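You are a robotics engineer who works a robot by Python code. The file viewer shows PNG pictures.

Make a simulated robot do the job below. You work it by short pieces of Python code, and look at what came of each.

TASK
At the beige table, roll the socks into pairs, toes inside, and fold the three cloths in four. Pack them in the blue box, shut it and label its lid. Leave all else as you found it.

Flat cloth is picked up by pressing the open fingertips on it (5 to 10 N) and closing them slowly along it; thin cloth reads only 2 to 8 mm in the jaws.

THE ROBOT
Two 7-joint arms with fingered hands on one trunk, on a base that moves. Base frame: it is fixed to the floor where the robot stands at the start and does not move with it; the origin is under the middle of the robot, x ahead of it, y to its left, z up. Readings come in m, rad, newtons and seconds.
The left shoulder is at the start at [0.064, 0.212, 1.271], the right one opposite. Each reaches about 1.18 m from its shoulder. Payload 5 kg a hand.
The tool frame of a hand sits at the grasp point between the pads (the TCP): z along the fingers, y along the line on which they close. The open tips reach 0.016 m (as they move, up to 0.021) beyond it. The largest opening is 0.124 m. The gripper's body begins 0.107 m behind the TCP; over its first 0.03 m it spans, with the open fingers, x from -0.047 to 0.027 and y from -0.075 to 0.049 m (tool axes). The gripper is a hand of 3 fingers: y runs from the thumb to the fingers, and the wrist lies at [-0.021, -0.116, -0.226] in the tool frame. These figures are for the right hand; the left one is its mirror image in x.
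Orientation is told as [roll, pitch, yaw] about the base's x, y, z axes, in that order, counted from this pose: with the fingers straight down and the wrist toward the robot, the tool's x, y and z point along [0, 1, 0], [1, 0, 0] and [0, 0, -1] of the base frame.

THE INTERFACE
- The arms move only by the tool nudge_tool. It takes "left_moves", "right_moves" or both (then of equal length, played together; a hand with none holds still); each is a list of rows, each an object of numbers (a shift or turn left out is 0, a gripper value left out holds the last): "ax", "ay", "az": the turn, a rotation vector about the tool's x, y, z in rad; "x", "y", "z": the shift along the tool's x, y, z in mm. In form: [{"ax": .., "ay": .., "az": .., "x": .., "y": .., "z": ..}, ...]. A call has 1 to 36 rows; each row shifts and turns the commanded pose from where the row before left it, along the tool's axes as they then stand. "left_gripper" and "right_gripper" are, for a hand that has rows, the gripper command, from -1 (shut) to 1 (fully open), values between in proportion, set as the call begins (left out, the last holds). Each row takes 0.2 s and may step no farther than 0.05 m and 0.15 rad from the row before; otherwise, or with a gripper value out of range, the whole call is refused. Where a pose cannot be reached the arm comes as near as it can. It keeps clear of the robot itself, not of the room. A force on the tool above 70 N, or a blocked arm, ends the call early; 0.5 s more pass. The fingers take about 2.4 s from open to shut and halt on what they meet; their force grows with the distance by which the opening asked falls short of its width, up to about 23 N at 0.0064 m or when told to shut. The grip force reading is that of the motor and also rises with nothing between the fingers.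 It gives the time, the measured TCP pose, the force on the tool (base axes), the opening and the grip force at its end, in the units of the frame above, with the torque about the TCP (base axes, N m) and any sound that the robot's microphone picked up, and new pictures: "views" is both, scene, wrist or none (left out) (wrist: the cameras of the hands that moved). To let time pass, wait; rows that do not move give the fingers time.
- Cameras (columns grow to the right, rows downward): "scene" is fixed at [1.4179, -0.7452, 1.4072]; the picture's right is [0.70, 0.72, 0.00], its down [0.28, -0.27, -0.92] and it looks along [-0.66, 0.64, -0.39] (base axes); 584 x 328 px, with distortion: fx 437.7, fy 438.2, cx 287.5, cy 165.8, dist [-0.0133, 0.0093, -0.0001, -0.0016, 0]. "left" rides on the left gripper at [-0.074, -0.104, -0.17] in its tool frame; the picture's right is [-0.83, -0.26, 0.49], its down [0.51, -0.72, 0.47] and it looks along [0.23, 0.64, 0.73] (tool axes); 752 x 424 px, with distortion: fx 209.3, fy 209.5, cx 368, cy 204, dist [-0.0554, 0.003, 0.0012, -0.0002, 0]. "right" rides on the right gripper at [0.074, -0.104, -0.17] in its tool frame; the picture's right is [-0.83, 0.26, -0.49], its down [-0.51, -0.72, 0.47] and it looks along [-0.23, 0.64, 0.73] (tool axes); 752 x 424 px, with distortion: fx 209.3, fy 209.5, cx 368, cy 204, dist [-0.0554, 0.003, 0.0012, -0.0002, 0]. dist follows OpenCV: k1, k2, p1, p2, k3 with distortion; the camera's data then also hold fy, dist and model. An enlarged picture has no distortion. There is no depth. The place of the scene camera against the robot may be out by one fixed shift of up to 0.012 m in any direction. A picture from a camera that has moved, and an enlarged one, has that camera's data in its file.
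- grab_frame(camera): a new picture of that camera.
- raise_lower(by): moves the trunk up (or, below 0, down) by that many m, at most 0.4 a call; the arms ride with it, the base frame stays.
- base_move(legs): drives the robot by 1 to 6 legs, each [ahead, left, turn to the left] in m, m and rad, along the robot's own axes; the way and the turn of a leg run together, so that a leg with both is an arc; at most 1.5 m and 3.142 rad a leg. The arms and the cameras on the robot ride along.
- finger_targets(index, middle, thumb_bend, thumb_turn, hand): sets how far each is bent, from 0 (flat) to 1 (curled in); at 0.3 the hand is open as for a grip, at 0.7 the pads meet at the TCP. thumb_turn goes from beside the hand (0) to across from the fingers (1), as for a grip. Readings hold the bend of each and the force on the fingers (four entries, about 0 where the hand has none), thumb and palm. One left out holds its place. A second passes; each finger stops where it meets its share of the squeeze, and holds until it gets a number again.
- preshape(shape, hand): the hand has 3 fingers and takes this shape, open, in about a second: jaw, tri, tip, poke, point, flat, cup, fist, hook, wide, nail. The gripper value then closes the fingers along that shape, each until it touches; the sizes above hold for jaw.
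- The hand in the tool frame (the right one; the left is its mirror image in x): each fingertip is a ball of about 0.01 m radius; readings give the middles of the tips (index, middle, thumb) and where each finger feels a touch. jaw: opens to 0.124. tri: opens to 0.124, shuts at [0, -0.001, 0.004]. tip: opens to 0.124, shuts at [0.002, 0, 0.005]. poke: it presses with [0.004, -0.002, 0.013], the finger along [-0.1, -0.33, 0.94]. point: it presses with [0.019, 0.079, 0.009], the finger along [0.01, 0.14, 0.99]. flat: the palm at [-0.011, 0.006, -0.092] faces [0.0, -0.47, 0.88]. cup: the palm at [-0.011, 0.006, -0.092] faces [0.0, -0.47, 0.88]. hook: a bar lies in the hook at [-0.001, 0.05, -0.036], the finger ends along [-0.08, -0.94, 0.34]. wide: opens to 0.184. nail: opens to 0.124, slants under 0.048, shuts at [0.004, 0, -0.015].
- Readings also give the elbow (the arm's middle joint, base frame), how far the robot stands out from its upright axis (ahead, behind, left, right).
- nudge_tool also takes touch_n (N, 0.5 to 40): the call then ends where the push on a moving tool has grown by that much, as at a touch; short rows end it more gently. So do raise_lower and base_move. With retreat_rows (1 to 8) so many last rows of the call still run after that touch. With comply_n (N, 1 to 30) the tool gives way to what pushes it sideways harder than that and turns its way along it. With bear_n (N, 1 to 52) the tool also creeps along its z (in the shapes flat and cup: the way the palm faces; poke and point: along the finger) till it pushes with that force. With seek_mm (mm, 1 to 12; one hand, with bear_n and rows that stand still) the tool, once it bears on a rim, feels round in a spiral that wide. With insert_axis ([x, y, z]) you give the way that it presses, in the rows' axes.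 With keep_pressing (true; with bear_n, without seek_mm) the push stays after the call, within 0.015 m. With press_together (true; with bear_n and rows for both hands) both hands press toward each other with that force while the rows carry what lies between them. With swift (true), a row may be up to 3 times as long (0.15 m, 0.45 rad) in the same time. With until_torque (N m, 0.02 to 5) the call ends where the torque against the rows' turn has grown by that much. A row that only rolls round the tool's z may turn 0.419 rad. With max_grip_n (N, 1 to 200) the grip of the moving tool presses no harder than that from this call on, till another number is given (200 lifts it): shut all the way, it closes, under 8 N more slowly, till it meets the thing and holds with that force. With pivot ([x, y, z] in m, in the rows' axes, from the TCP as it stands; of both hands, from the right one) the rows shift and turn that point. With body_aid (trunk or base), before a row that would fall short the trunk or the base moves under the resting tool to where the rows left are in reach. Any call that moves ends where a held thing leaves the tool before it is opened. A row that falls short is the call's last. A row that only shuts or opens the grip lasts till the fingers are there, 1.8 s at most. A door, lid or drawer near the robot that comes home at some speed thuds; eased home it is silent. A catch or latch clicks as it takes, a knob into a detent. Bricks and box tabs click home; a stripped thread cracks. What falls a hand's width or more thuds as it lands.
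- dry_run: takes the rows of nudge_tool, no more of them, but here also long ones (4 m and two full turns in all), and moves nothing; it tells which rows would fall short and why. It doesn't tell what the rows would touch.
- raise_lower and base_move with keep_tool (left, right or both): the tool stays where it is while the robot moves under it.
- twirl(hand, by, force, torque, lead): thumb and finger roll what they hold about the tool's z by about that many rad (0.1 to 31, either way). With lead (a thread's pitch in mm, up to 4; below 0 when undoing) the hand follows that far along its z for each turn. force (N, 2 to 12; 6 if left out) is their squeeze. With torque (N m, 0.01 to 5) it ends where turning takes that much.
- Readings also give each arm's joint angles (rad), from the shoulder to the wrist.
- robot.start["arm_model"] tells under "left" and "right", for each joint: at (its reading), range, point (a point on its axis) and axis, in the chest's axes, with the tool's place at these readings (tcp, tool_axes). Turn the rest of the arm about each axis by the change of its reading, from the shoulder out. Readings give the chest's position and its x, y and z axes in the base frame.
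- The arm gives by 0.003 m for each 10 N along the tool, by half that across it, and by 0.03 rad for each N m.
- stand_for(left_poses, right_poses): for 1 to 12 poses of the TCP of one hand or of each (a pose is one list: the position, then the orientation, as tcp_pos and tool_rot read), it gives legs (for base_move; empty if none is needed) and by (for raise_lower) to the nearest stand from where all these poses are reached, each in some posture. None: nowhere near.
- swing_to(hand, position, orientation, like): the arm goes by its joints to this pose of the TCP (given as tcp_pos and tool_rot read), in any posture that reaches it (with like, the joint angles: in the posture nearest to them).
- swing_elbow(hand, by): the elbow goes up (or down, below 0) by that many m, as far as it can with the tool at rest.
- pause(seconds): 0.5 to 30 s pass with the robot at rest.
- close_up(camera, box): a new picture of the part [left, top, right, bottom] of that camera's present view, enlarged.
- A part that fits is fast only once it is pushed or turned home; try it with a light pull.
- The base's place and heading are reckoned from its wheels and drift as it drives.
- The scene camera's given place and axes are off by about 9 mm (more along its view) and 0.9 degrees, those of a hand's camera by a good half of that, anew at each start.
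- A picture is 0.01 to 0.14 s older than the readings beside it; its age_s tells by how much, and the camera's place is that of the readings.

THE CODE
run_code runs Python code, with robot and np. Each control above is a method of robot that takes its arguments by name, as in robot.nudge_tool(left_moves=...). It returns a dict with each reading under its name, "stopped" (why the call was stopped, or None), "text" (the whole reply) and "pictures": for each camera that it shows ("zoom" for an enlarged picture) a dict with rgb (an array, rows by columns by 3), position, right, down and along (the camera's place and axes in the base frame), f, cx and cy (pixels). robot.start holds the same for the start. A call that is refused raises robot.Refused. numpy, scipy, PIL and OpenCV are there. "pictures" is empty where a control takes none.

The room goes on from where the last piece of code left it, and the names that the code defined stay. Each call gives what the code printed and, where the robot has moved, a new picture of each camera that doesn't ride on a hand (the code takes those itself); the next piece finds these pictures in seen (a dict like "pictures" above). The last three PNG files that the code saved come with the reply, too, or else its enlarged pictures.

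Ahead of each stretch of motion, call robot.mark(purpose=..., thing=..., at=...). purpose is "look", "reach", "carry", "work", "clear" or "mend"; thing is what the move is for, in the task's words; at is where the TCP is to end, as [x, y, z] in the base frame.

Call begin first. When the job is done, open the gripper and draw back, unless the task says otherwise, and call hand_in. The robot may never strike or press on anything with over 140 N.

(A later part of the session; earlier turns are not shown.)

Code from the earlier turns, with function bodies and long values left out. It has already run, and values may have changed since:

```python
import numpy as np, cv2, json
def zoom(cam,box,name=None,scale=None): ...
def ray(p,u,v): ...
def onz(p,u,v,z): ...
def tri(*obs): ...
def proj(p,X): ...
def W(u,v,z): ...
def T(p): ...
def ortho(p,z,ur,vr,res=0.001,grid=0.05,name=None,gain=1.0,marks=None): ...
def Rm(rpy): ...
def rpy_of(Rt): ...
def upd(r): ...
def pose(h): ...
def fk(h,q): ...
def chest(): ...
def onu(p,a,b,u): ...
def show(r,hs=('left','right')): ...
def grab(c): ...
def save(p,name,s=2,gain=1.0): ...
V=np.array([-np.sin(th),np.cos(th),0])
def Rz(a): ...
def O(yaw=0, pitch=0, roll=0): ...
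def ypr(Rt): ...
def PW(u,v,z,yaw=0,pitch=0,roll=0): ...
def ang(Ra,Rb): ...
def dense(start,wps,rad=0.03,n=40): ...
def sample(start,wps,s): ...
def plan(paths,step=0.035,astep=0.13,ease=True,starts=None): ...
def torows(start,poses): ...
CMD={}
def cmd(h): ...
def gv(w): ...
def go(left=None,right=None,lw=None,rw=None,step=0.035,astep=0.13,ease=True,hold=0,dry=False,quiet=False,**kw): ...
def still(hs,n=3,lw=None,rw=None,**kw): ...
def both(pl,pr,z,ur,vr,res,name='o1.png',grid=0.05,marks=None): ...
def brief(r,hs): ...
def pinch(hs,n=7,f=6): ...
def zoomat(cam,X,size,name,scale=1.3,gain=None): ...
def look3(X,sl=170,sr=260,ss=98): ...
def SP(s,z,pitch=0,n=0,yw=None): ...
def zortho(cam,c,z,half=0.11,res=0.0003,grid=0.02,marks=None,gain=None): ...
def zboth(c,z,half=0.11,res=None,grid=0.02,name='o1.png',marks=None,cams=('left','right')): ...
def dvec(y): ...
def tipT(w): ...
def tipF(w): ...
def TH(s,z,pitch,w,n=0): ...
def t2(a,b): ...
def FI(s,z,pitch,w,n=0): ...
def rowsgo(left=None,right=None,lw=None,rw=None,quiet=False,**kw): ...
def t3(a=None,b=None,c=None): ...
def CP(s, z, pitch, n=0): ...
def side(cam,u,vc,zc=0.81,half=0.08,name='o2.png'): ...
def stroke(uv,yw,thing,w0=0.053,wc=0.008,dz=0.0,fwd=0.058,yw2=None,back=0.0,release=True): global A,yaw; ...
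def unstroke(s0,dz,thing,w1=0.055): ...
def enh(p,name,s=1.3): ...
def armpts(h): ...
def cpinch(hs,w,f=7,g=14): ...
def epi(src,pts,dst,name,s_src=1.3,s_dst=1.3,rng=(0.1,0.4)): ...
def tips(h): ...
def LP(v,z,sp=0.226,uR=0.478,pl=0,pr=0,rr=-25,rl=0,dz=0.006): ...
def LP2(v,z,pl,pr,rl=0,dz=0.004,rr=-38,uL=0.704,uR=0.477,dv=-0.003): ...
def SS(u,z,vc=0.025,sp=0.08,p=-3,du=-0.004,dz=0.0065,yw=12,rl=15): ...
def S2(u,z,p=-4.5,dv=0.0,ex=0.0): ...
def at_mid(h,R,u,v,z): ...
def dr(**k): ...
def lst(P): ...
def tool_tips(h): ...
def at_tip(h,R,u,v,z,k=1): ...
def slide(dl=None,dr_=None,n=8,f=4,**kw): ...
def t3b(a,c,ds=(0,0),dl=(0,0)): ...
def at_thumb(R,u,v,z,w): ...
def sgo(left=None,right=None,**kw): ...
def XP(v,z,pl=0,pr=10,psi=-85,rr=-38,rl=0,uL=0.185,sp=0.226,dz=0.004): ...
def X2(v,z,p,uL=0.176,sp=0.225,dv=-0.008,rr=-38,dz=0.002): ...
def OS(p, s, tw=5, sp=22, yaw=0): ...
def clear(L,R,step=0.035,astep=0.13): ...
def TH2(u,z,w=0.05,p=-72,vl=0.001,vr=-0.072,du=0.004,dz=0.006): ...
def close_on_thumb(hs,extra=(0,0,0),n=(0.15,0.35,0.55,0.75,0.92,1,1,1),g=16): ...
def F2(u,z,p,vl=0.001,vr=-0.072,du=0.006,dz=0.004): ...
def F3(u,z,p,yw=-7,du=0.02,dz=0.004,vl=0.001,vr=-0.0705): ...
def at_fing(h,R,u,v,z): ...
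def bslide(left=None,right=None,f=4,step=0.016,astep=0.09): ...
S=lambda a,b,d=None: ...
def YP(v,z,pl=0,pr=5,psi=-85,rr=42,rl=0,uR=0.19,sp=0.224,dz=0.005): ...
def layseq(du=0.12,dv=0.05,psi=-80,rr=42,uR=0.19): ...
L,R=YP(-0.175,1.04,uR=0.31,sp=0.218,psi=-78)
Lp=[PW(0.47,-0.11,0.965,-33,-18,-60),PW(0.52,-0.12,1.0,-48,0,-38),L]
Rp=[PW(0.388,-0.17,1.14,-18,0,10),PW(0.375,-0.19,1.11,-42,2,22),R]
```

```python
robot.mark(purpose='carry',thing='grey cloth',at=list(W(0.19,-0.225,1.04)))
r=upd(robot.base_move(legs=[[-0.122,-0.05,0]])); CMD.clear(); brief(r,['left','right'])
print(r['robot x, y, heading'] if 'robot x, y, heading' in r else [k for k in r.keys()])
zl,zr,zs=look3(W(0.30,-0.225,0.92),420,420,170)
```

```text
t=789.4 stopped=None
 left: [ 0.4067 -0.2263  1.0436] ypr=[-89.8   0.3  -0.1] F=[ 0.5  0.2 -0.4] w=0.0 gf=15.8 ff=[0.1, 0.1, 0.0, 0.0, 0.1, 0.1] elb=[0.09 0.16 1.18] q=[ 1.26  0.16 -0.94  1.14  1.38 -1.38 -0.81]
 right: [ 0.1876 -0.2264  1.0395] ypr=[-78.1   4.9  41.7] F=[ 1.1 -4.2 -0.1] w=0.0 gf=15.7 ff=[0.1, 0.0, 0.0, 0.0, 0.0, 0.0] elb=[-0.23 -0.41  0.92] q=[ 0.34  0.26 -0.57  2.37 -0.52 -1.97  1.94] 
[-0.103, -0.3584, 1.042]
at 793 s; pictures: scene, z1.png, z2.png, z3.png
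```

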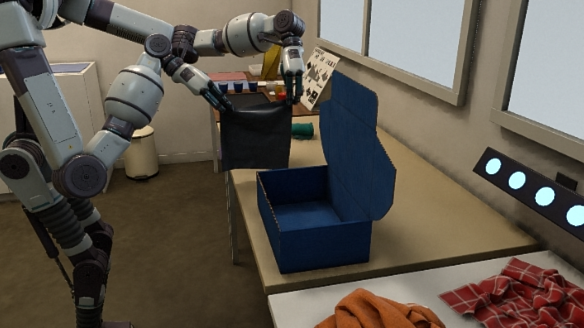

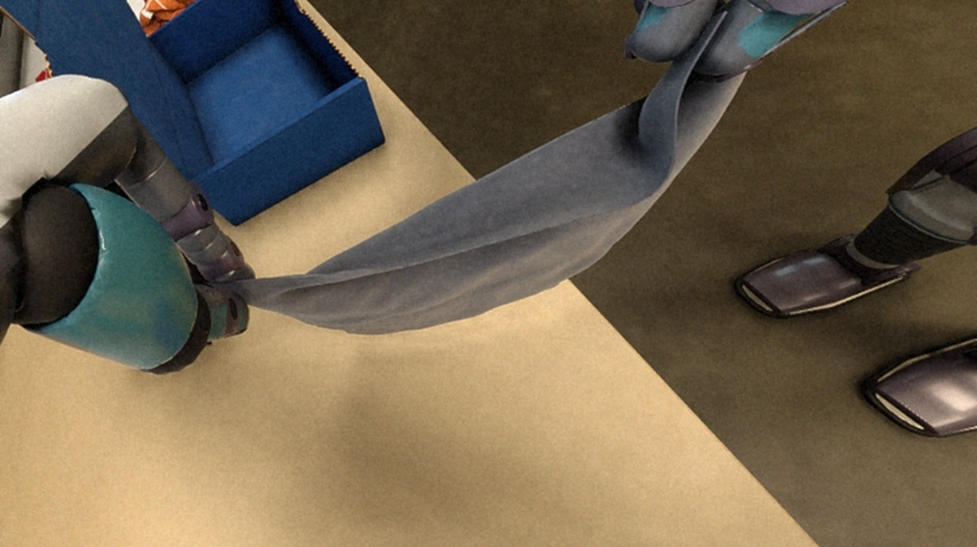

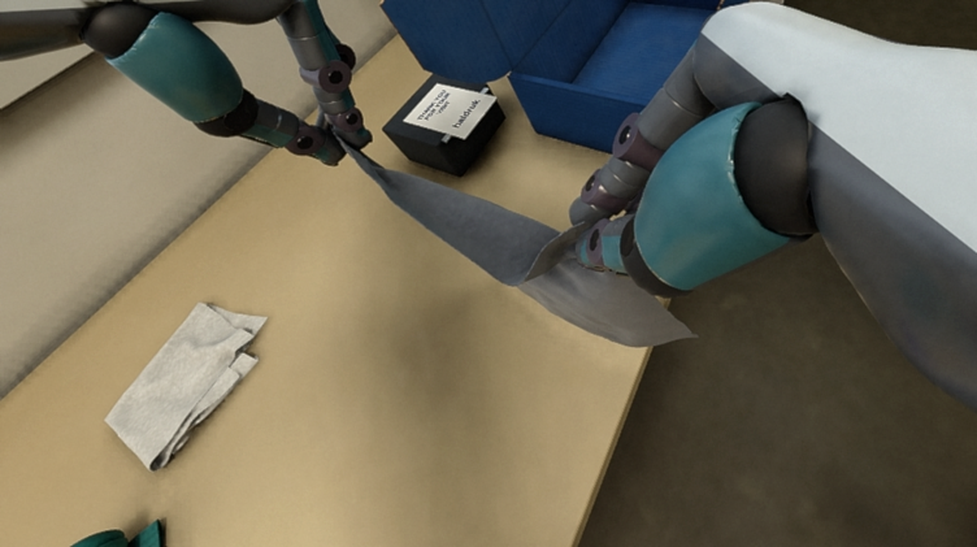

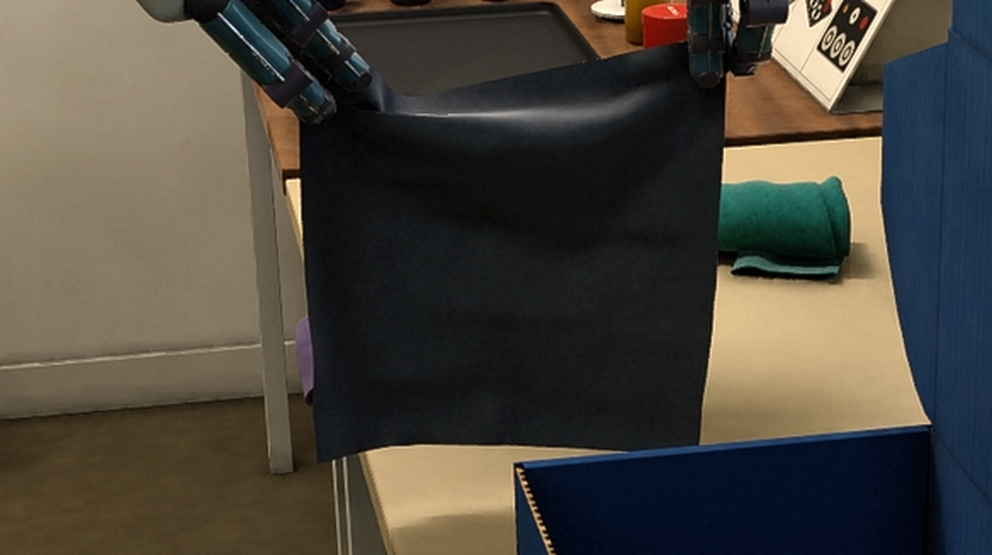

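```python
print('kink',t2((676,195),(523,285)))
print('edge top',t2((722,18),(585,225)))
print('near bottom',t3(None,(697,336),(317,462)), t2((570,280),(697,336)))
print('scene near',T(onu(zs,317/1.7,462/1.7,0.18)))
for h in ('left','right'):
    print(h,tips(h).round(4), proj(zs,[W(*t) for t in tips(h)])*1.7)
# intersections with the plane v=-0.226
def onv(p,a,b,v):
    o,d=ray(p,a,b); return o+d*(v-o@V)/(d@V)
for px in [(317,462),(700,443),(300,118),(727,80),(390,110),(690,42)]:
    print(px,T(onv(zs,px[0]/1.7,px[1]/1.7,-0.228)))
# table edge
print([T(onz(zr,a/1.3,b/1.3,0.778)) for a,b in [(650,350),(590,500)]])
print([T(onz(zl,a/1.3,b/1.3,0.7845)) for a,b in [(570,280),(790,515)]])
```

```text
kink (array([ 0.2248, -0.1818,  1.0179]), [0.008, 0.008])
edge top (array([ 0.1912, -0.2128,  1.0575]), [0.004, 0.004])
near bottom (array([ 0.1724, -0.2473,  0.8279]), [0.0146, 0.0146]) (array([ 0.1739, -0.2504,  0.7006]), [0.0259, 0.0259])
scene near [ 0.18   -0.3332  0.8662]
left [[ 0.3986 -0.2304  1.0385]
 [ 0.4219 -0.2247  1.0408]
 [ 0.4088 -0.2166  1.0396]] [[669.5324  74.3113]
 [707.1888  65.3871]
 [681.3227  65.2071]]
right [[ 0.1989 -0.2279  1.0423]
 [ 0.1787 -0.2285  1.0259]
 [ 0.1873 -0.2157  1.0368]] [[312.6668  88.6986]
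 [277.5077 120.5033]
 [289.9521  94.1288]]
(317, 462) [ 0.1885 -0.228   0.8212]
(700, 443) [ 0.4169 -0.228   0.8101]
(300, 118) [ 0.1909 -0.228   1.0263]
(727, 80) [ 0.4326 -0.228   1.0324]
(390, 110) [ 0.2405 -0.228   1.0276]
(690, 42) [ 0.411  -0.228   1.0557]
[array([ 0.2001, -0.2288,  0.778 ]), array([ 0.2027, -0.1036,  0.778 ])]
[array([ 0.2033, -0.2076,  0.7845]), array([ 0.2036, -0.0472,  0.7845])]
at 793 s; pictures: none, as the robot has not moved
```

```python
L,R=YP(-0.225,1.018,uR=0.188,sp=0.229,psi=-82,rr=52,pr=3,dz=0.002)
robot.mark(purpose='work',thing='grey cloth',at=list(R[0]))
sgo(left=[L],right=[R],step=0.012,astep=0.06,hold=2)
zl,zr,zs=look3(W(0.30,-0.225,0.92),420,420,170)
```

```text
t=794.8 stopped=None
 left: [ 0.4161 -0.2253  1.0206] ypr=[-89.8   0.3  -0.1] F=[ 0.2  0.1 -0.1] w=0.0 gf=16.2 ff=[0.1, 0.0, 0.0, 0.0, 0.0, 0.0] elb=[0.09 0.15 1.18] q=[ 1.25  0.14 -0.95  1.08  1.37 -1.35 -0.86]
 right: [ 0.1877 -0.2246  1.0187] ypr=[-81.7   2.8  52.1] F=[ 1.1 -4.4  0.4] w=0.0 gf=16.0 ff=[0.0, 0.0, 0.0, 0.0, 0.1, 0.0] elb=[-0.28 -0.4   0.91] q=[ 0.22  0.24 -0.61  2.33 -0.73 -1.77  2.1 ] 
  err left [-0.9 -0.3  0.6] 0.4
  err right [-0.3  0.4  0.7] 0.3
at 798 s; pictures: scene, z1.png, z2.png, z3.png
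```

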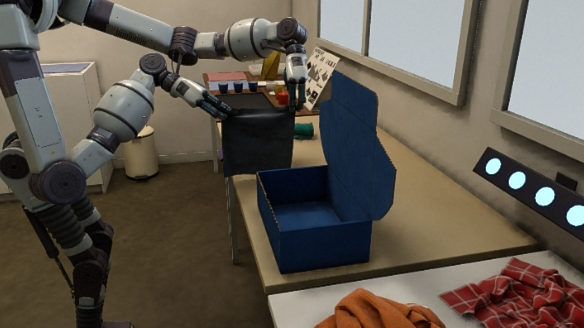

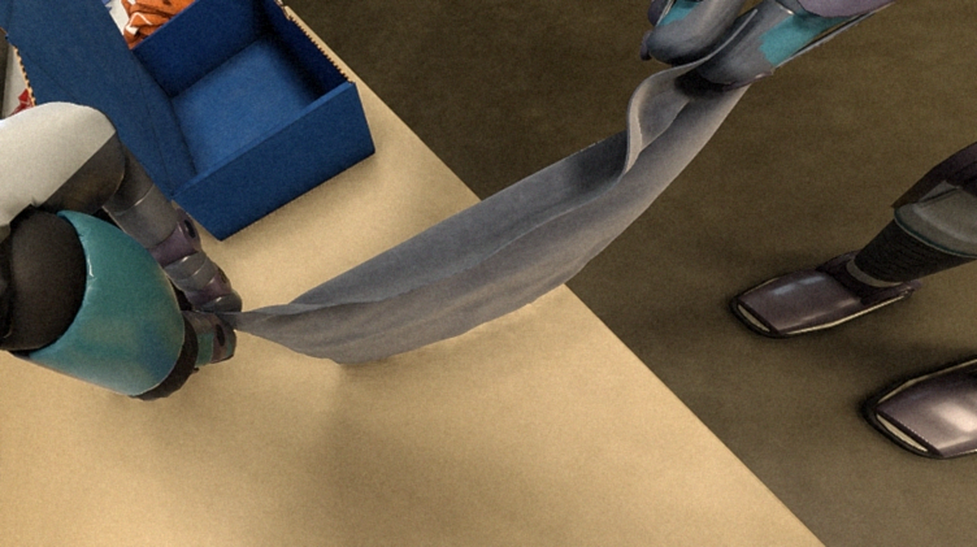

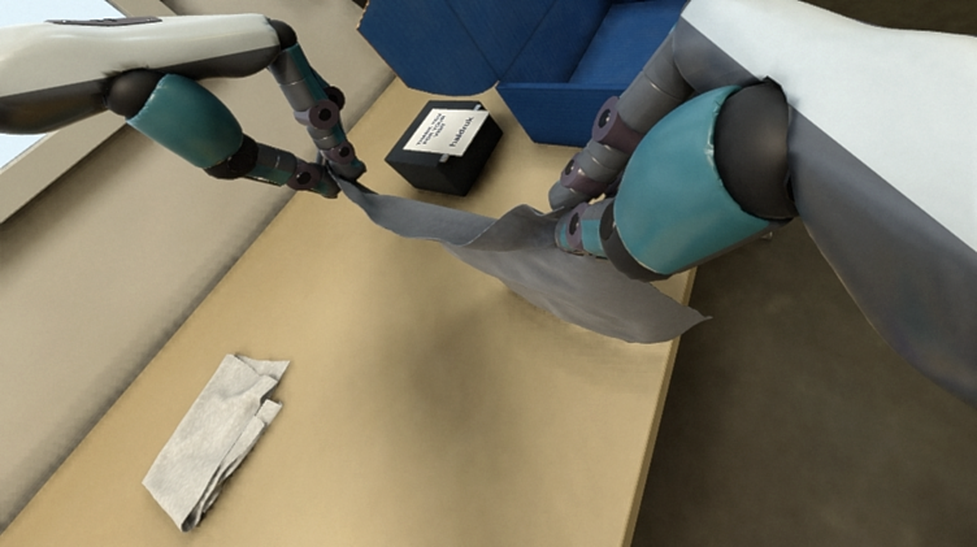

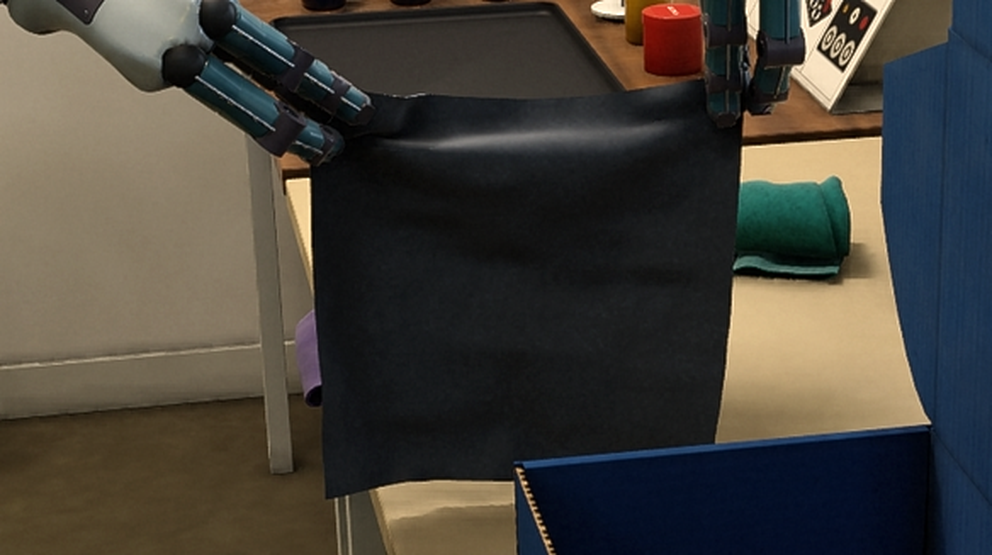

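```python
k=dict(uR=0.186,sp=0.238,psi=-84,rr=52,pr=3,dz=0.002)
L,R=YP(-0.212,0.992,**k)
robot.mark(purpose='work',thing='grey cloth',at=list(R[0]))
sgo(left=[L],right=[R],step=0.012,astep=0.06,hold=2)
zl,zr,zs=look3(W(0.30,-0.225,0.90),420,420,170)
```

```text
t=800.1 stopped=None
 left: [ 0.4245 -0.212   0.9945] ypr=[-90.3  -0.3   0.3] F=[-0.   0.2  0. ] w=0.0 gf=15.7 ff=[0.1, 0.0, 0.0, 0.0, 0.0, 0.1] elb=[0.08 0.16 1.17] q=[ 1.23  0.14 -0.94  1.04  1.38 -1.33 -0.93]
 right: [ 0.1869 -0.2127  0.9919] ypr=[-84.2   3.   52.1] F=[ 1.4 -4.6  0.4] w=0.0 gf=16.4 ff=[0.1, 0.0, 0.1, 0.0, 0.0, 0.0] elb=[-0.29 -0.39  0.9 ] q=[ 0.2   0.22 -0.64  2.26 -0.79 -1.76  2.17] 
  err left [0.5 0.  0.5] 0.5
  err right [ 0.9 -0.7 -0.1] 0.2
at 803 s; pictures: scene, z1.png, z2.png, z3.png
```

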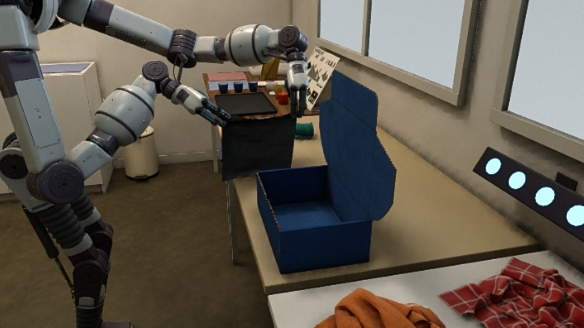

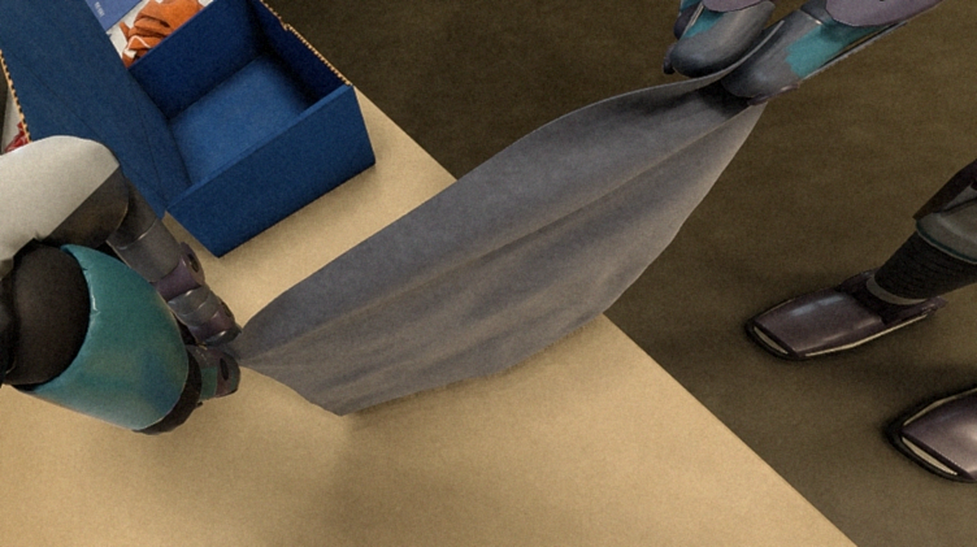

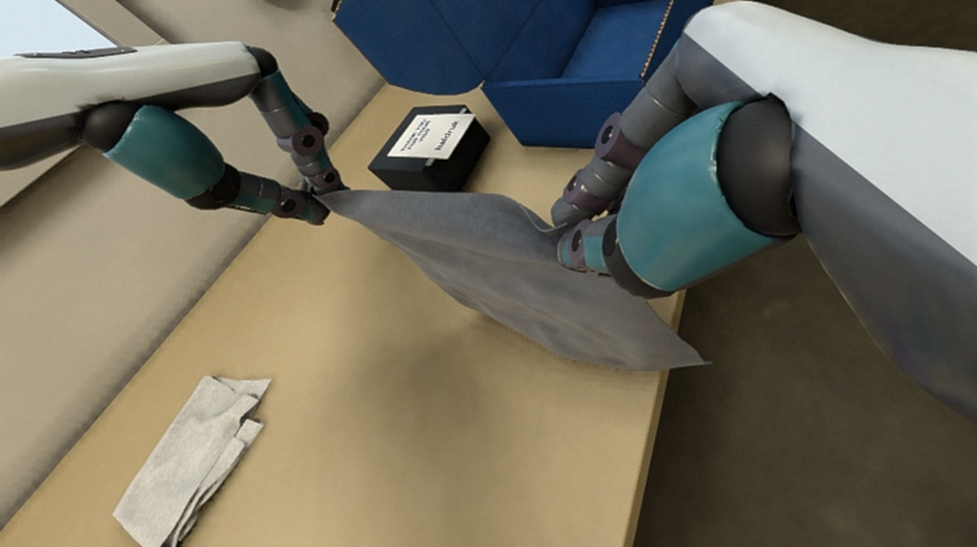

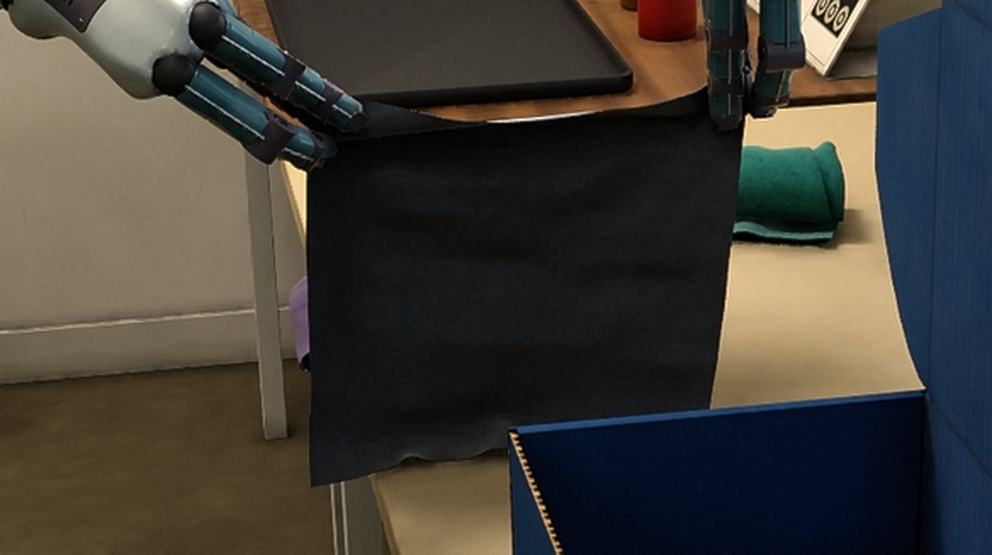

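```python
k=dict(uR=0.186,sp=0.238,psi=-84,rr=52,pr=3,dz=0.002)
sq=[YP(-0.145,0.985,**k),YP(-0.025,0.90,**k)]
robot.mark(purpose='work',thing='grey cloth',at=list(sq[-1][1][0]))
sgo(left=[s[0] for s in sq],right=[s[1] for s in sq],step=0.02,astep=0.06)
zboth((0.30,-0.12),0.781,0.16)
zs=zoomat('scene',W(0.30,-0.1,0.83),130,'z3.png',1.7)
```

```text
t=806.4 stopped=None
 left: [ 0.4234 -0.0255  0.9009] ypr=[-89.8  -0.1  -0.1] F=[ 0.3 -0.3 -0.5] w=0.0 gf=16.2 ff=[0.1, 0.0, 0.1, 0.1, 0.0, 0.0] elb=[0.04 0.26 1.13] q=[ 1.1   0.37 -0.87  1.06  1.45 -1.34 -1.16]
 right: [ 0.186  -0.0242  0.901 ] ypr=[-83.9   3.   51.8] F=[ 1.  -4.7  0.4] w=0.0 gf=16.0 ff=[0.1, 0.0, 0.0, 0.0, 0.0, 0.0] elb=[-0.27 -0.27  0.9 ] q=[ 0.25 -0.02 -0.89  1.87 -0.97 -1.75  2.41] 
  err left [-0.6 -0.5 -1.1] 0.3
  err right [0.  0.8 1. ] 0.2
at 809 s; pictures: scene, o1.png, z3.png
```

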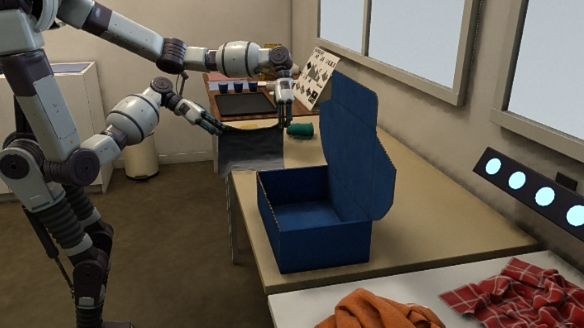

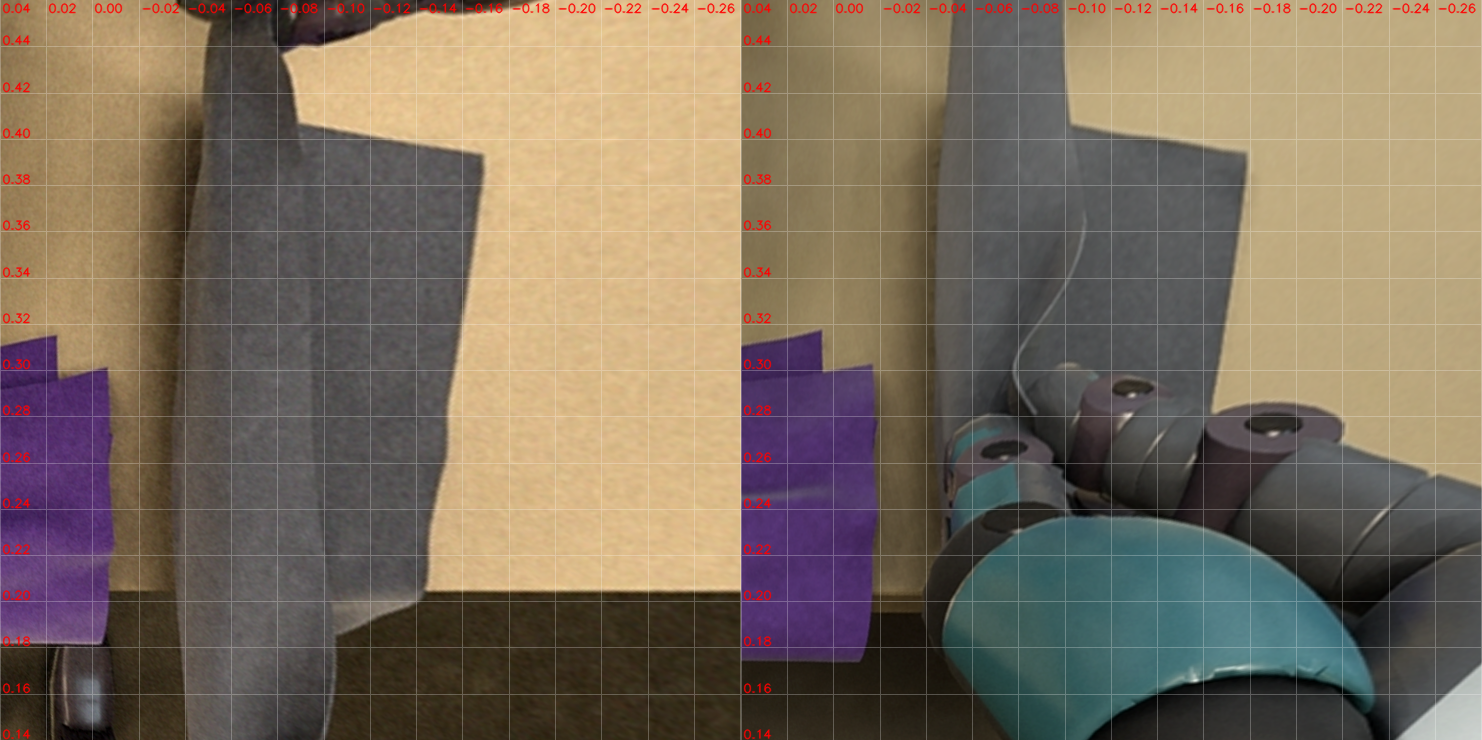

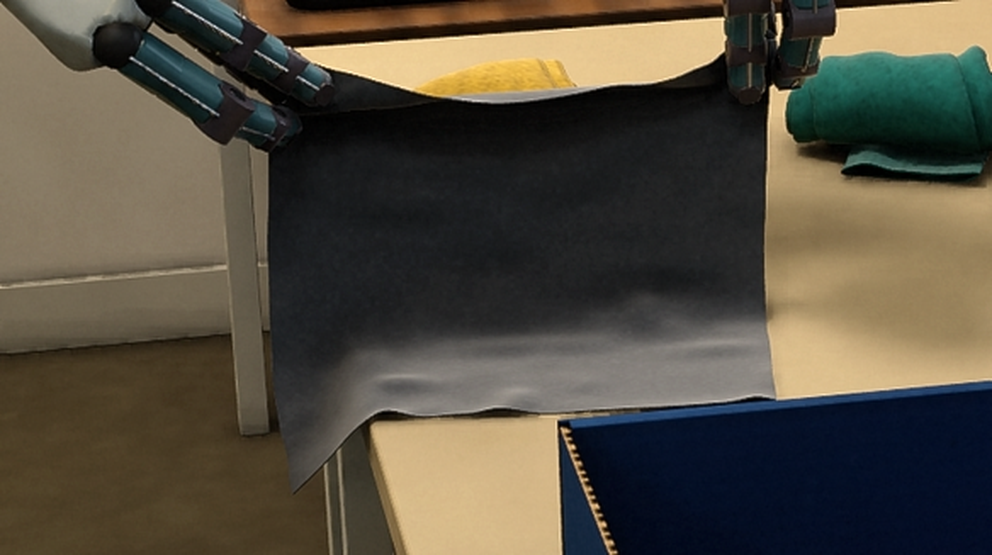

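```python
Lp=[PW(0.415,-0.062,0.897,-93,8,0),PW(0.403,-0.115,0.872,-96,19,0),PW(0.392,-0.158,0.819,-98,30,0)]
for psi,pr,rr in [(-92,30,50),(-90,25,45),(-88,25,45),(-86,30,45),(-84,30,40)]:
    Rp=[PW(0.178,-0.050,0.895,-85,8,51),PW(0.167,-0.088,0.868,(psi-85)/2,(pr+8)/2,(rr+51)/2),PW(0.157,-0.125,0.813,psi,pr,rr)]
    print(psi,pr,rr,dr(left=Lp,right=Rp)[:200],min(clear(Lp,Rp)),[round(np.linalg.norm(a[0]-b[0]),4) for a,b in zip(Lp,Rp)])
```

```text
-92 30 50 6 rows: every row is in reach 0.237 [np.float64(0.2373), np.float64(0.2376), np.float64(0.2374)]
-90 25 45 6 rows: every row is in reach 0.234 [np.float64(0.2373), np.float64(0.2376), np.float64(0.2374)]
-88 25 45 6 rows: every row is in reach 0.234 [np.float64(0.2373), np.float64(0.2376), np.float64(0.2374)]
-86 30 45 6 rows: every row is in reach 0.231 [np.float64(0.2373), np.float64(0.2376), np.float64(0.2374)]
-84 30 40 6 rows: every row is in reach 0.215 [np.float64(0.2373), np.float64(0.2376), np.float64(0.2374)]
at 814 s; pictures: scene
```

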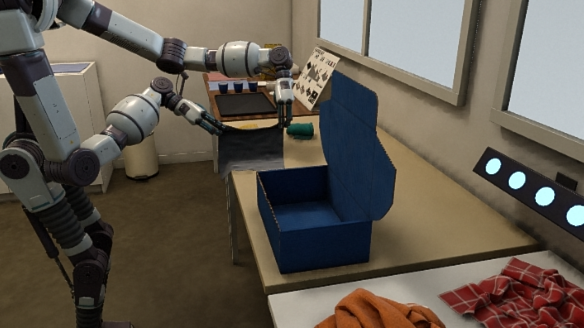

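```python
Rp=[PW(0.178,-0.050,0.895,-86,8,51),PW(0.167,-0.088,0.868,-89,19,50),PW(0.157,-0.125,0.813,-92,30,50)]
robot.mark(purpose='work',thing='grey cloth',at=list(Rp[-1][0]))
sgo(left=Lp,right=Rp,step=0.018,astep=0.07)
zboth((0.29,-0.11),0.783,0.15)
zs=zoomat('scene',W(0.30,-0.1,0.81),130,'z3.png',1.7)
```

```text
t=817.1 stopped=None
 left: [ 0.3916 -0.1566  0.8198] ypr=[-98.1  30.1   0. ] F=[-0.4  0.3 -0.1] w=0.0 gf=15.6 ff=[0.0, 0.0, 0.0, 0.1, 0.0, 0.1] elb=[0.07 0.1  1.14] q=[ 1.19  0.05 -1.22  0.87  1.07 -1.39 -0.97]
 right: [ 0.1563 -0.1246  0.8122] ypr=[-92.1  30.   50.2] F=[ 0.7 -5.3 -0.8] w=0.0 gf=16.4 ff=[0.0, 0.1, 0.1, 0.0, 0.0, 0.0] elb=[-0.38 -0.34  0.89] q=[ 0.02  0.12 -0.63  2.01 -0.62 -1.48  2.7 ] 
  err left [-0.4  1.4  0.8] 0.2
  err right [-0.7  0.4 -0.8] 0.3
at 820 s; pictures: scene, o1.png, z3.png
```

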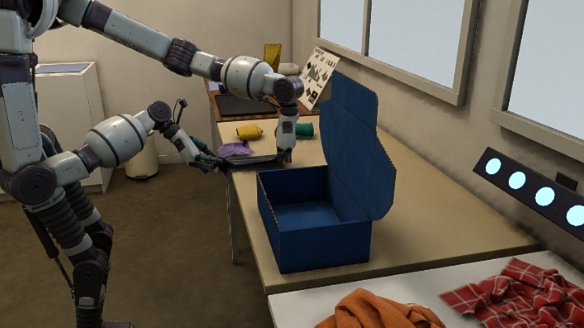

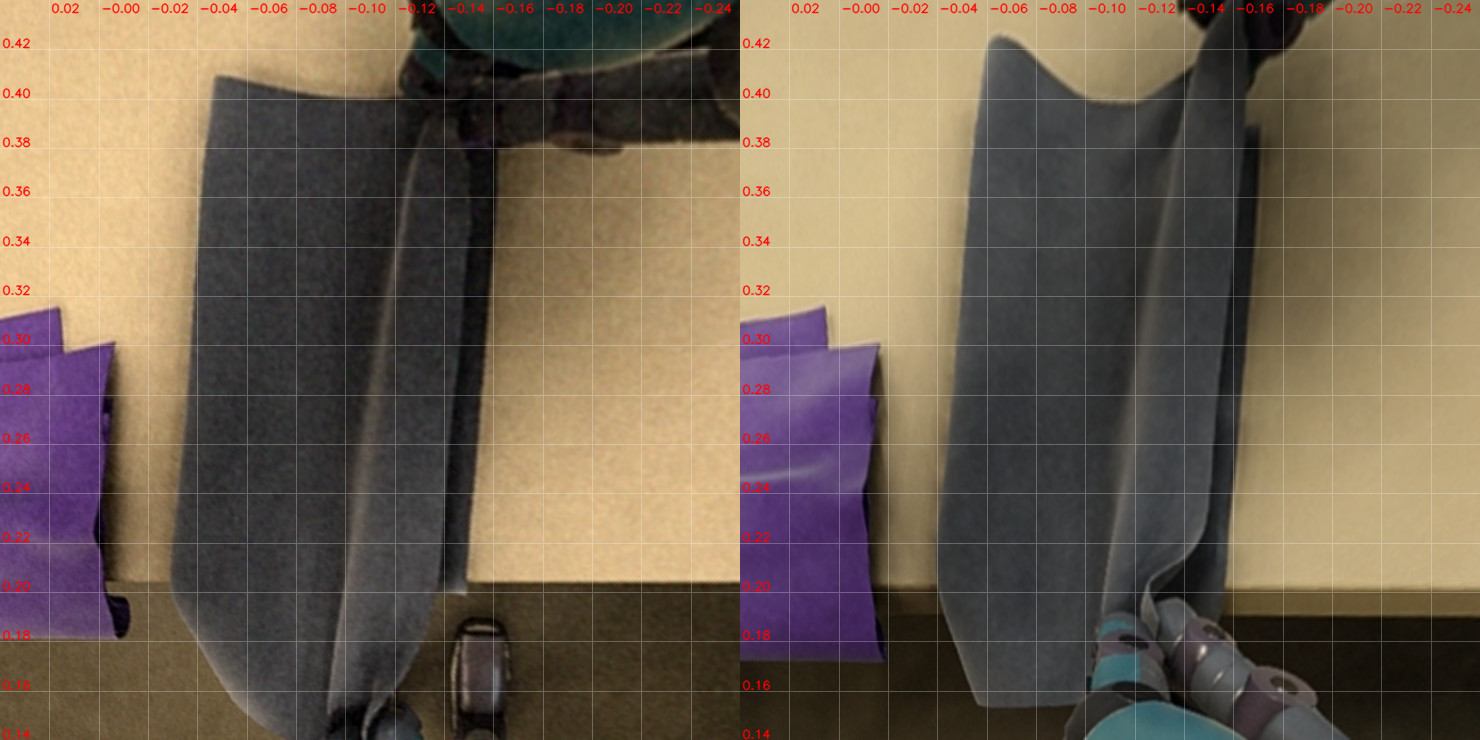

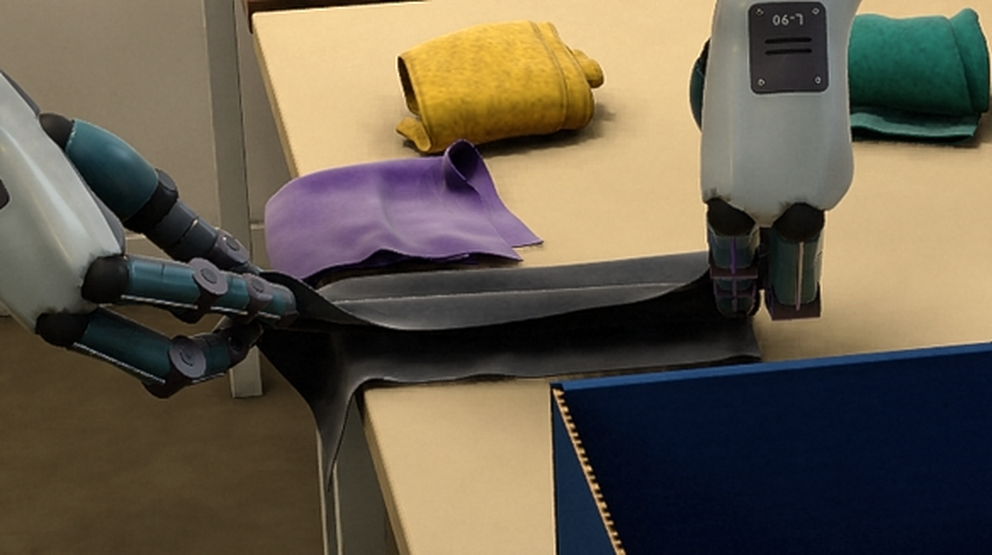

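```python
robot.mark(purpose='work',thing='grey cloth',at=list(W(0.156,-0.134,0.806)))
sgo(left=[PW(0.391,-0.160,0.816,-96,30,0)],right=[PW(0.155,-0.135,0.805,-91,30,50)],step=0.008,quiet=True)
robot.mark(purpose='clear',thing='grey cloth',at=list(W(0.125,-0.185,0.86)))
still(['left','right'],2,lw=0.02,rw=0.024)
sgo(left=[PW(0.391,-0.180,0.822,-96,30,0),PW(0.391,-0.197,0.845,-96,27,0),PW(0.391,-0.195,0.90,-92,15,0)],right=[PW(0.140,-0.150,0.812,-91,30,50),PW(0.122,-0.170,0.83,-88,27,48),PW(0.12,-0.185,0.89,-78,15,42)],step=0.02)
zboth((0.29,-0.11),0.785,0.15)
zs=zoomat('scene',W(0.30,-0.1,0.81),130,'z3.png',1.7)
```

```text
t=823.0 stopped=None
 left: [ 0.3911 -0.1605  0.8153] ypr=[-96.2  30.   -0.1] F=[-0.1  0.   0.1] w=0.0204 gf=0.0 ff=[0.1, 0.0, 0.0, 0.1, 0.0, 0.0] elb=[0.07 0.1  1.14] q=[ 1.19  0.04 -1.22  0.85  1.07 -1.38 -0.94]
 right: [ 0.1547 -0.1348  0.8047] ypr=[-91.3  30.1  49.7] F=[ 0.4 -5.8 -0.8] w=0.0241 gf=0.1 ff=[0.0, 0.0, 0.1, 0.1, 0.1, 0.0] elb=[-0.38 -0.36  0.9 ] q=[ 0.01  0.14 -0.61  2.02 -0.59 -1.45  2.69] 
t=825.4 stopped=None
 left: [ 0.3911 -0.195   0.8998] ypr=[-91.8  14.9   0. ] F=[0.2 0.1 0.1] w=0.0204 gf=0.1 ff=[0.0, 0.1, 0.0, 0.0, 0.1, 0.1] elb=[0.07 0.14 1.15] q=[ 1.19  0.12 -1.08  1.03  1.2  -1.37 -0.87]
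 right: [ 0.1195 -0.1851  0.8897] ypr=[-77.8  14.9  42.1] F=[ 0.6 -5.  -0.2] w=0.0241 gf=0.1 ff=[0.0, 0.0, 0.0, 0.1, 0.0, 0.1] elb=[-0.35 -0.44  0.91] q=[ 0.07  0.32 -0.65  2.28 -0.49 -1.69  2.29] 
  err left [ 0.1  0.  -0.2] 0.2
  err right [-0.5 -0.1 -0.3] 0.2
at 825 s; pictures: scene, o1.png, z3.png
```

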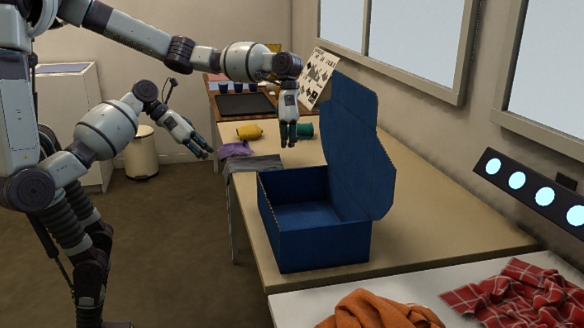

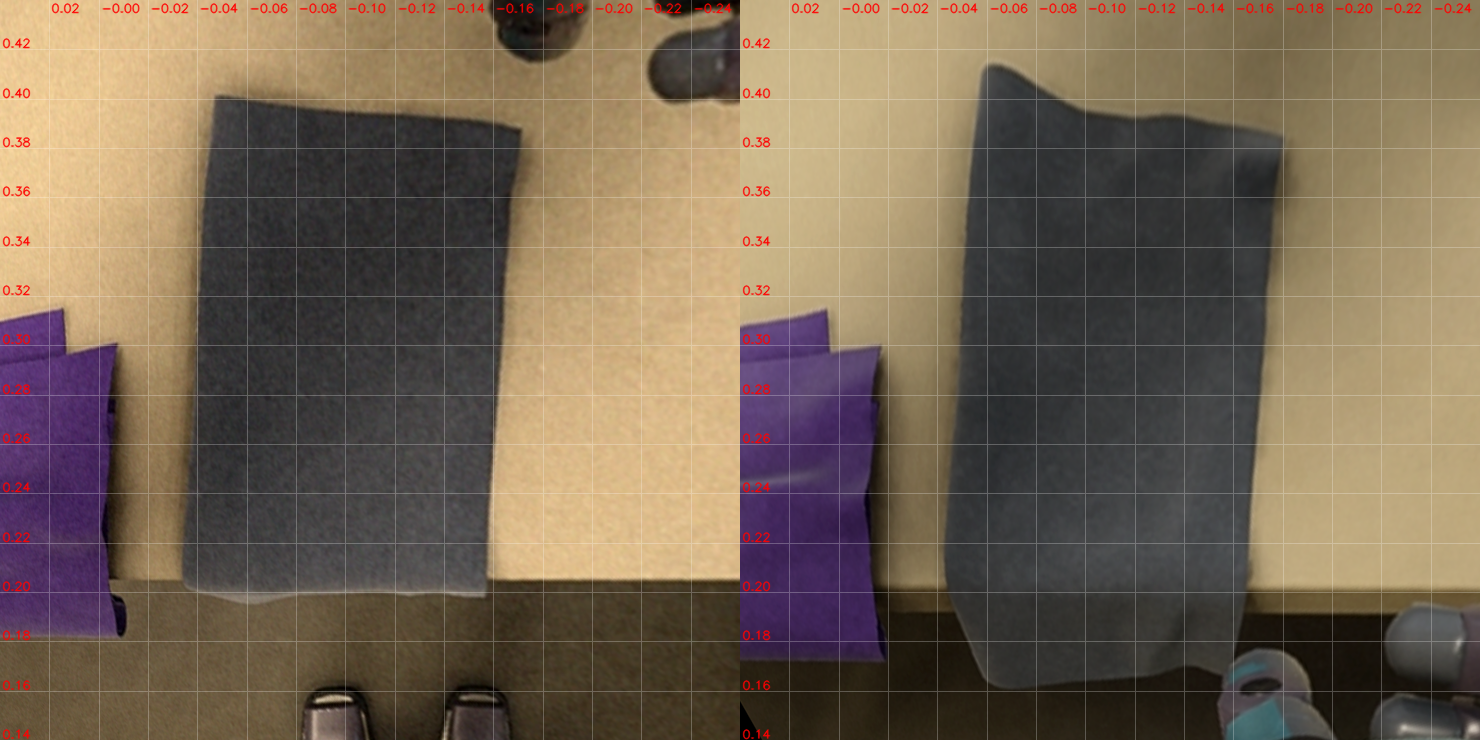

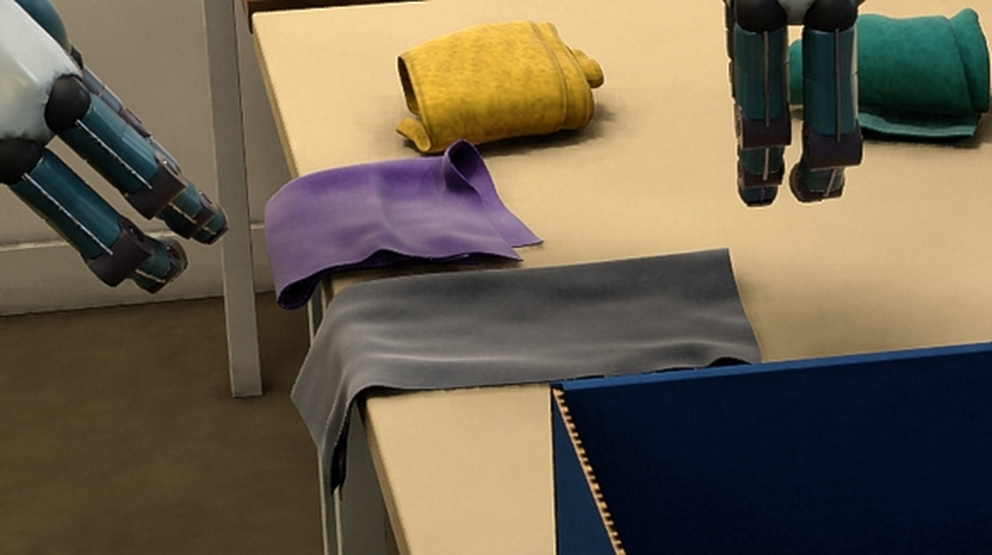

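```python
VL,VR=-0.0655,-0.1385
def TH2g(u,z,w=0.05,p=-72): return TH2(u,z,w,p,vl=VL,vr=VR)
Lp=[PW(0.375,-0.15,0.885,-93,8,0),PW(0.358,-0.115,0.845,-94,0,0),PW(0.355,-0.108,0.815,-94,0,0)]
Rp=[PW(0.115,-0.19,0.87,-45,-8,32),PW(0.11,-0.17,0.83,-12,-38,22),TH2g(0.135,0.745)[1]]
print(dr(left=Lp,right=Rp)); print(clear(Lp,Rp)); print(T(Rp[-1][0]),ypr(Rp[-1][1]))
```

```text
18 rows: every row is in reach
[np.float64(0.271), np.float64(0.269), np.float64(0.267), np.float64(0.266), np.float64(0.265), np.float64(0.264), np.float64(0.262), np.float64(0.261), np.float64(0.259), np.float64(0.258), np.float64(0.256), np.float64(0.255), np.float64(0.249), np.float64(0.241), np.float64(0.234), np.float64(0.227), np.float64(0.22), np.float64(0.216)]
[ 0.1435 -0.1365  0.7802] [ 15.8 -71.3   7. ]
at 825 s; pictures: scene
```

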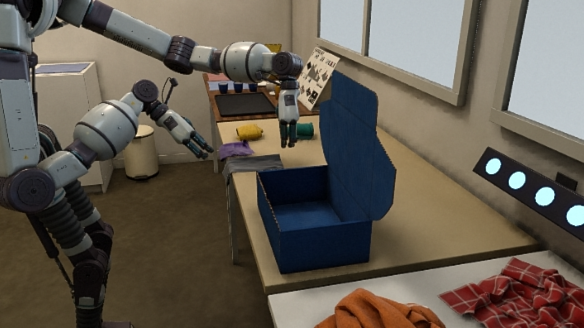

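```python
Rp[-1]=TH2g(0.125,0.745)[1]
robot.mark(purpose='reach',thing='grey cloth',at=list(W(0.355,-0.108,0.802)))
sgo(left=Lp,right=Rp,lw=0.06,rw=0.05)
r=go(left=[PW(0.355,-0.108,0.797,-94,0,0)],step=0.004,touch_n=2.0,ease=False)
print(tips('left'))
zr=zoomat('right',W(0.2,-0.10,0.77),260,'z2.png')
zs=zoomat('scene',W(0.27,-0.1,0.80),130,'z3.png',1.7)
```

```text
t=829.4 stopped=None
 left: [ 0.3555 -0.108   0.8155] ypr=[-94.1   0.2   0.2] F=[ 0.1  0.1 -0.4] w=0.0581 gf=0.1 ff=[0.0, 0.0, 0.0, 0.0, 0.1, 0.1] elb=[0.01 0.23 1.07] q=[ 0.98  0.31 -0.93  1.15  1.37 -1.25 -1.14]
 right: [ 0.134  -0.1368  0.781 ] ypr=[ 15.7 -71.4   7.4] F=[ 2.1 -0.8  3.3] w=0.0474 gf=0.0 ff=[0.1, 0.0, 0.1, 0.0, 0.1, 0.0] elb=[-0.27 -0.58  0.98] q=[ 0.32  0.67 -1.25  1.63 -1.94 -1.08  2.46] 
  err left [ 0.5 -0.   0.5] 0.3
  err right [ 0.5 -0.4  0.8] 0.3
t=831.1 stopped=stopped in row 5 (left hand): the force on the tool changed by as much as was asked; the commanded pose now lies on the row's line, as far along as the tool got
 left: [ 0.3543 -0.1081  0.801 ] ypr=[-94.1  -0.2   0.1] F=[-0.3  0.2  0.9] w=0.0585 gf=0.1 ff=[0.0, 0.0, 0.1, 0.0, 0.0, 0.0] elb=[0.01 0.23 1.07] q=[ 0.97  0.31 -0.95  1.13  1.39 -1.22 -1.16] 
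  err left [-0.7 -0.1  4. ] 0.2
[[ 0.344  -0.1464  0.796 ]
 [ 0.3659 -0.1481  0.796 ]
 [ 0.3569 -0.0675  0.7979]]
at 831 s; pictures: scene, z2.png, z3.png
```

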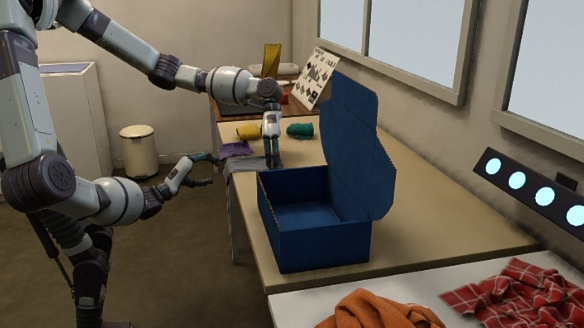

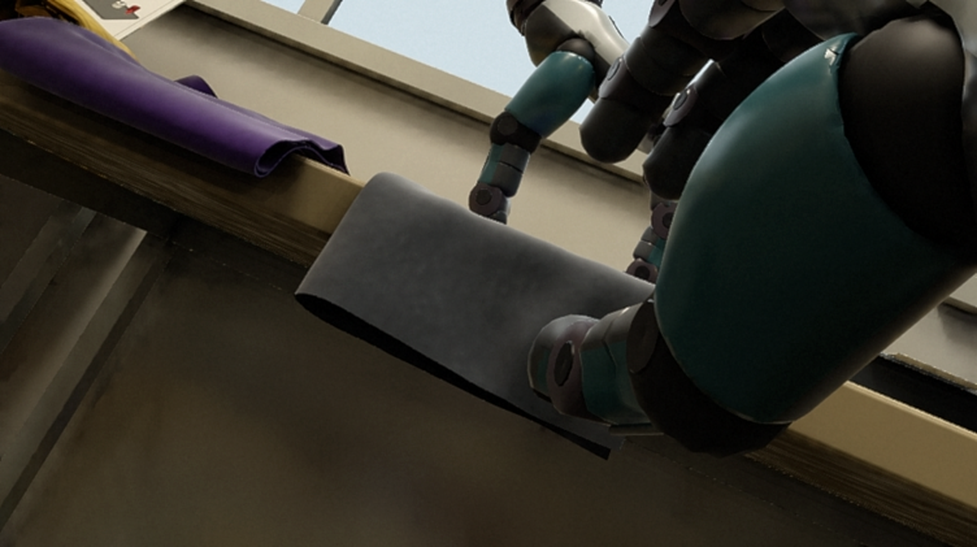

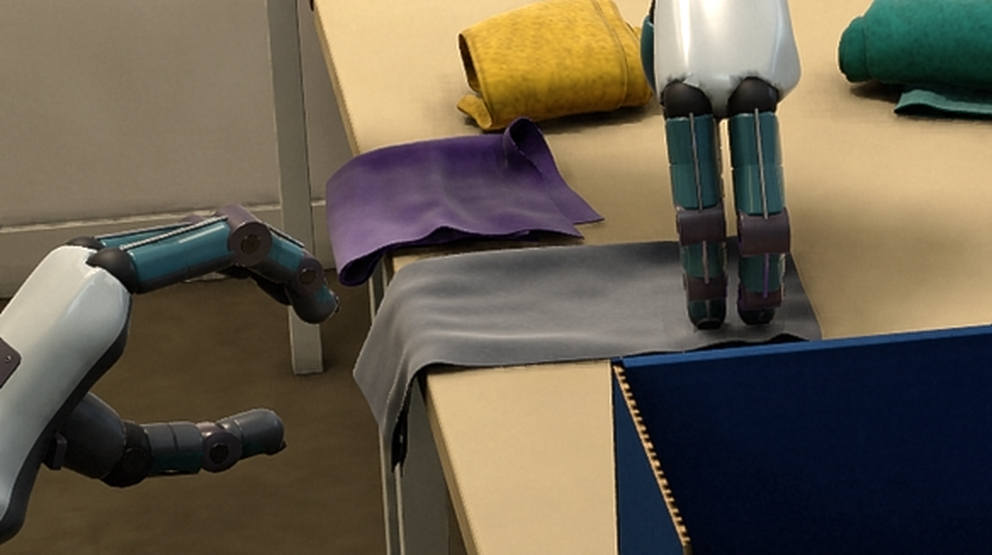

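```python
for px in [(608,458),(622,445),(296,293)]:
    print([T(onu(zr,px[0]/1.3,px[1]/1.3,u)).round(4) for u in (0.175,0.185,0.195)])
print(proj(zs,[W(*t) for t in tips('right')])*1.7)
dsr=np.array([266,428])-proj(zs,[W(*tips('right')[2])])[0]*1.7; print(dsr)
print(t3(None,(608,458),(398-dsr[0],472-dsr[1])), t3(None,(296,293),(354-dsr[0],374-dsr[1])))
```

```text
[array([ 0.175 , -0.1569,  0.7285]), array([ 0.185 , -0.1576,  0.728 ]), array([ 0.195 , -0.1583,  0.7275])]
[array([ 0.175 , -0.1596,  0.7333]), array([ 0.185 , -0.1604,  0.733 ]), array([ 0.195 , -0.1611,  0.7327])]
[array([ 0.175 , -0.0471,  0.7363]), array([ 0.185 , -0.0433,  0.7361]), array([ 0.195 , -0.0396,  0.7359])]
[[238.4198 300.7705]
 [264.529  319.7514]
 [212.0567 444.2852]]
[ 53.9433 -16.2852]
(array([ 0.1857, -0.1582,  0.7268]), [0.0013, 0.0013]) (array([ 0.1747, -0.0487,  0.7334]), [0.0032, 0.0032])
at 831 s; pictures: none, as the robot has not moved
```

```python
robot.mark(purpose='work',thing='grey cloth',at=list(W(0.383,-0.109,0.80)))
go(left=[(pose('left')[0]+np.array([0,0,-0.0015]),O(-94,-1.5,0))],hold=2,bear_n=4)
bslide(left=[PW(0.383,-0.109,0.8,-93,-1.5,0)],step=0.008)
zr=zoomat('right',W(0.2,-0.10,0.77),260,'z2.png')
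zs=zoomat('scene',W(0.27,-0.1,0.80),130,'z3.png',1.7)
```

```text
t=832.3 stopped=None
 left: [ 0.3544 -0.1082  0.8014] ypr=[-93.7  -1.1  -0.1] F=[-0.7  0.2  7.3] w=0.0607 gf=0.1 ff=[0.0, 0.0, 0.1, 0.1, 0.1, 0.1] elb=[0.   0.23 1.07] q=[ 0.96  0.31 -0.94  1.12  1.4  -1.22 -1.17] 
  err left [ 0.1 -0.2  1.9] 0.5
t=833.8 stopped=None
 left: [ 0.383  -0.108   0.8016] ypr=[-93.   -1.5  -0.4] F=[-1.1 -0.5  5.3] w=0.0603 gf=0.1 ff=[0.0, 0.0, 0.0, 0.1, 0.0, 0.0] elb=[0.02 0.21 1.08] q=[ 1.    0.26 -0.92  0.99  1.42 -1.23 -1.23] 
  err left [0.  1.  0.2] 0.4
at 834 s; pictures: scene, z2.png, z3.png
```

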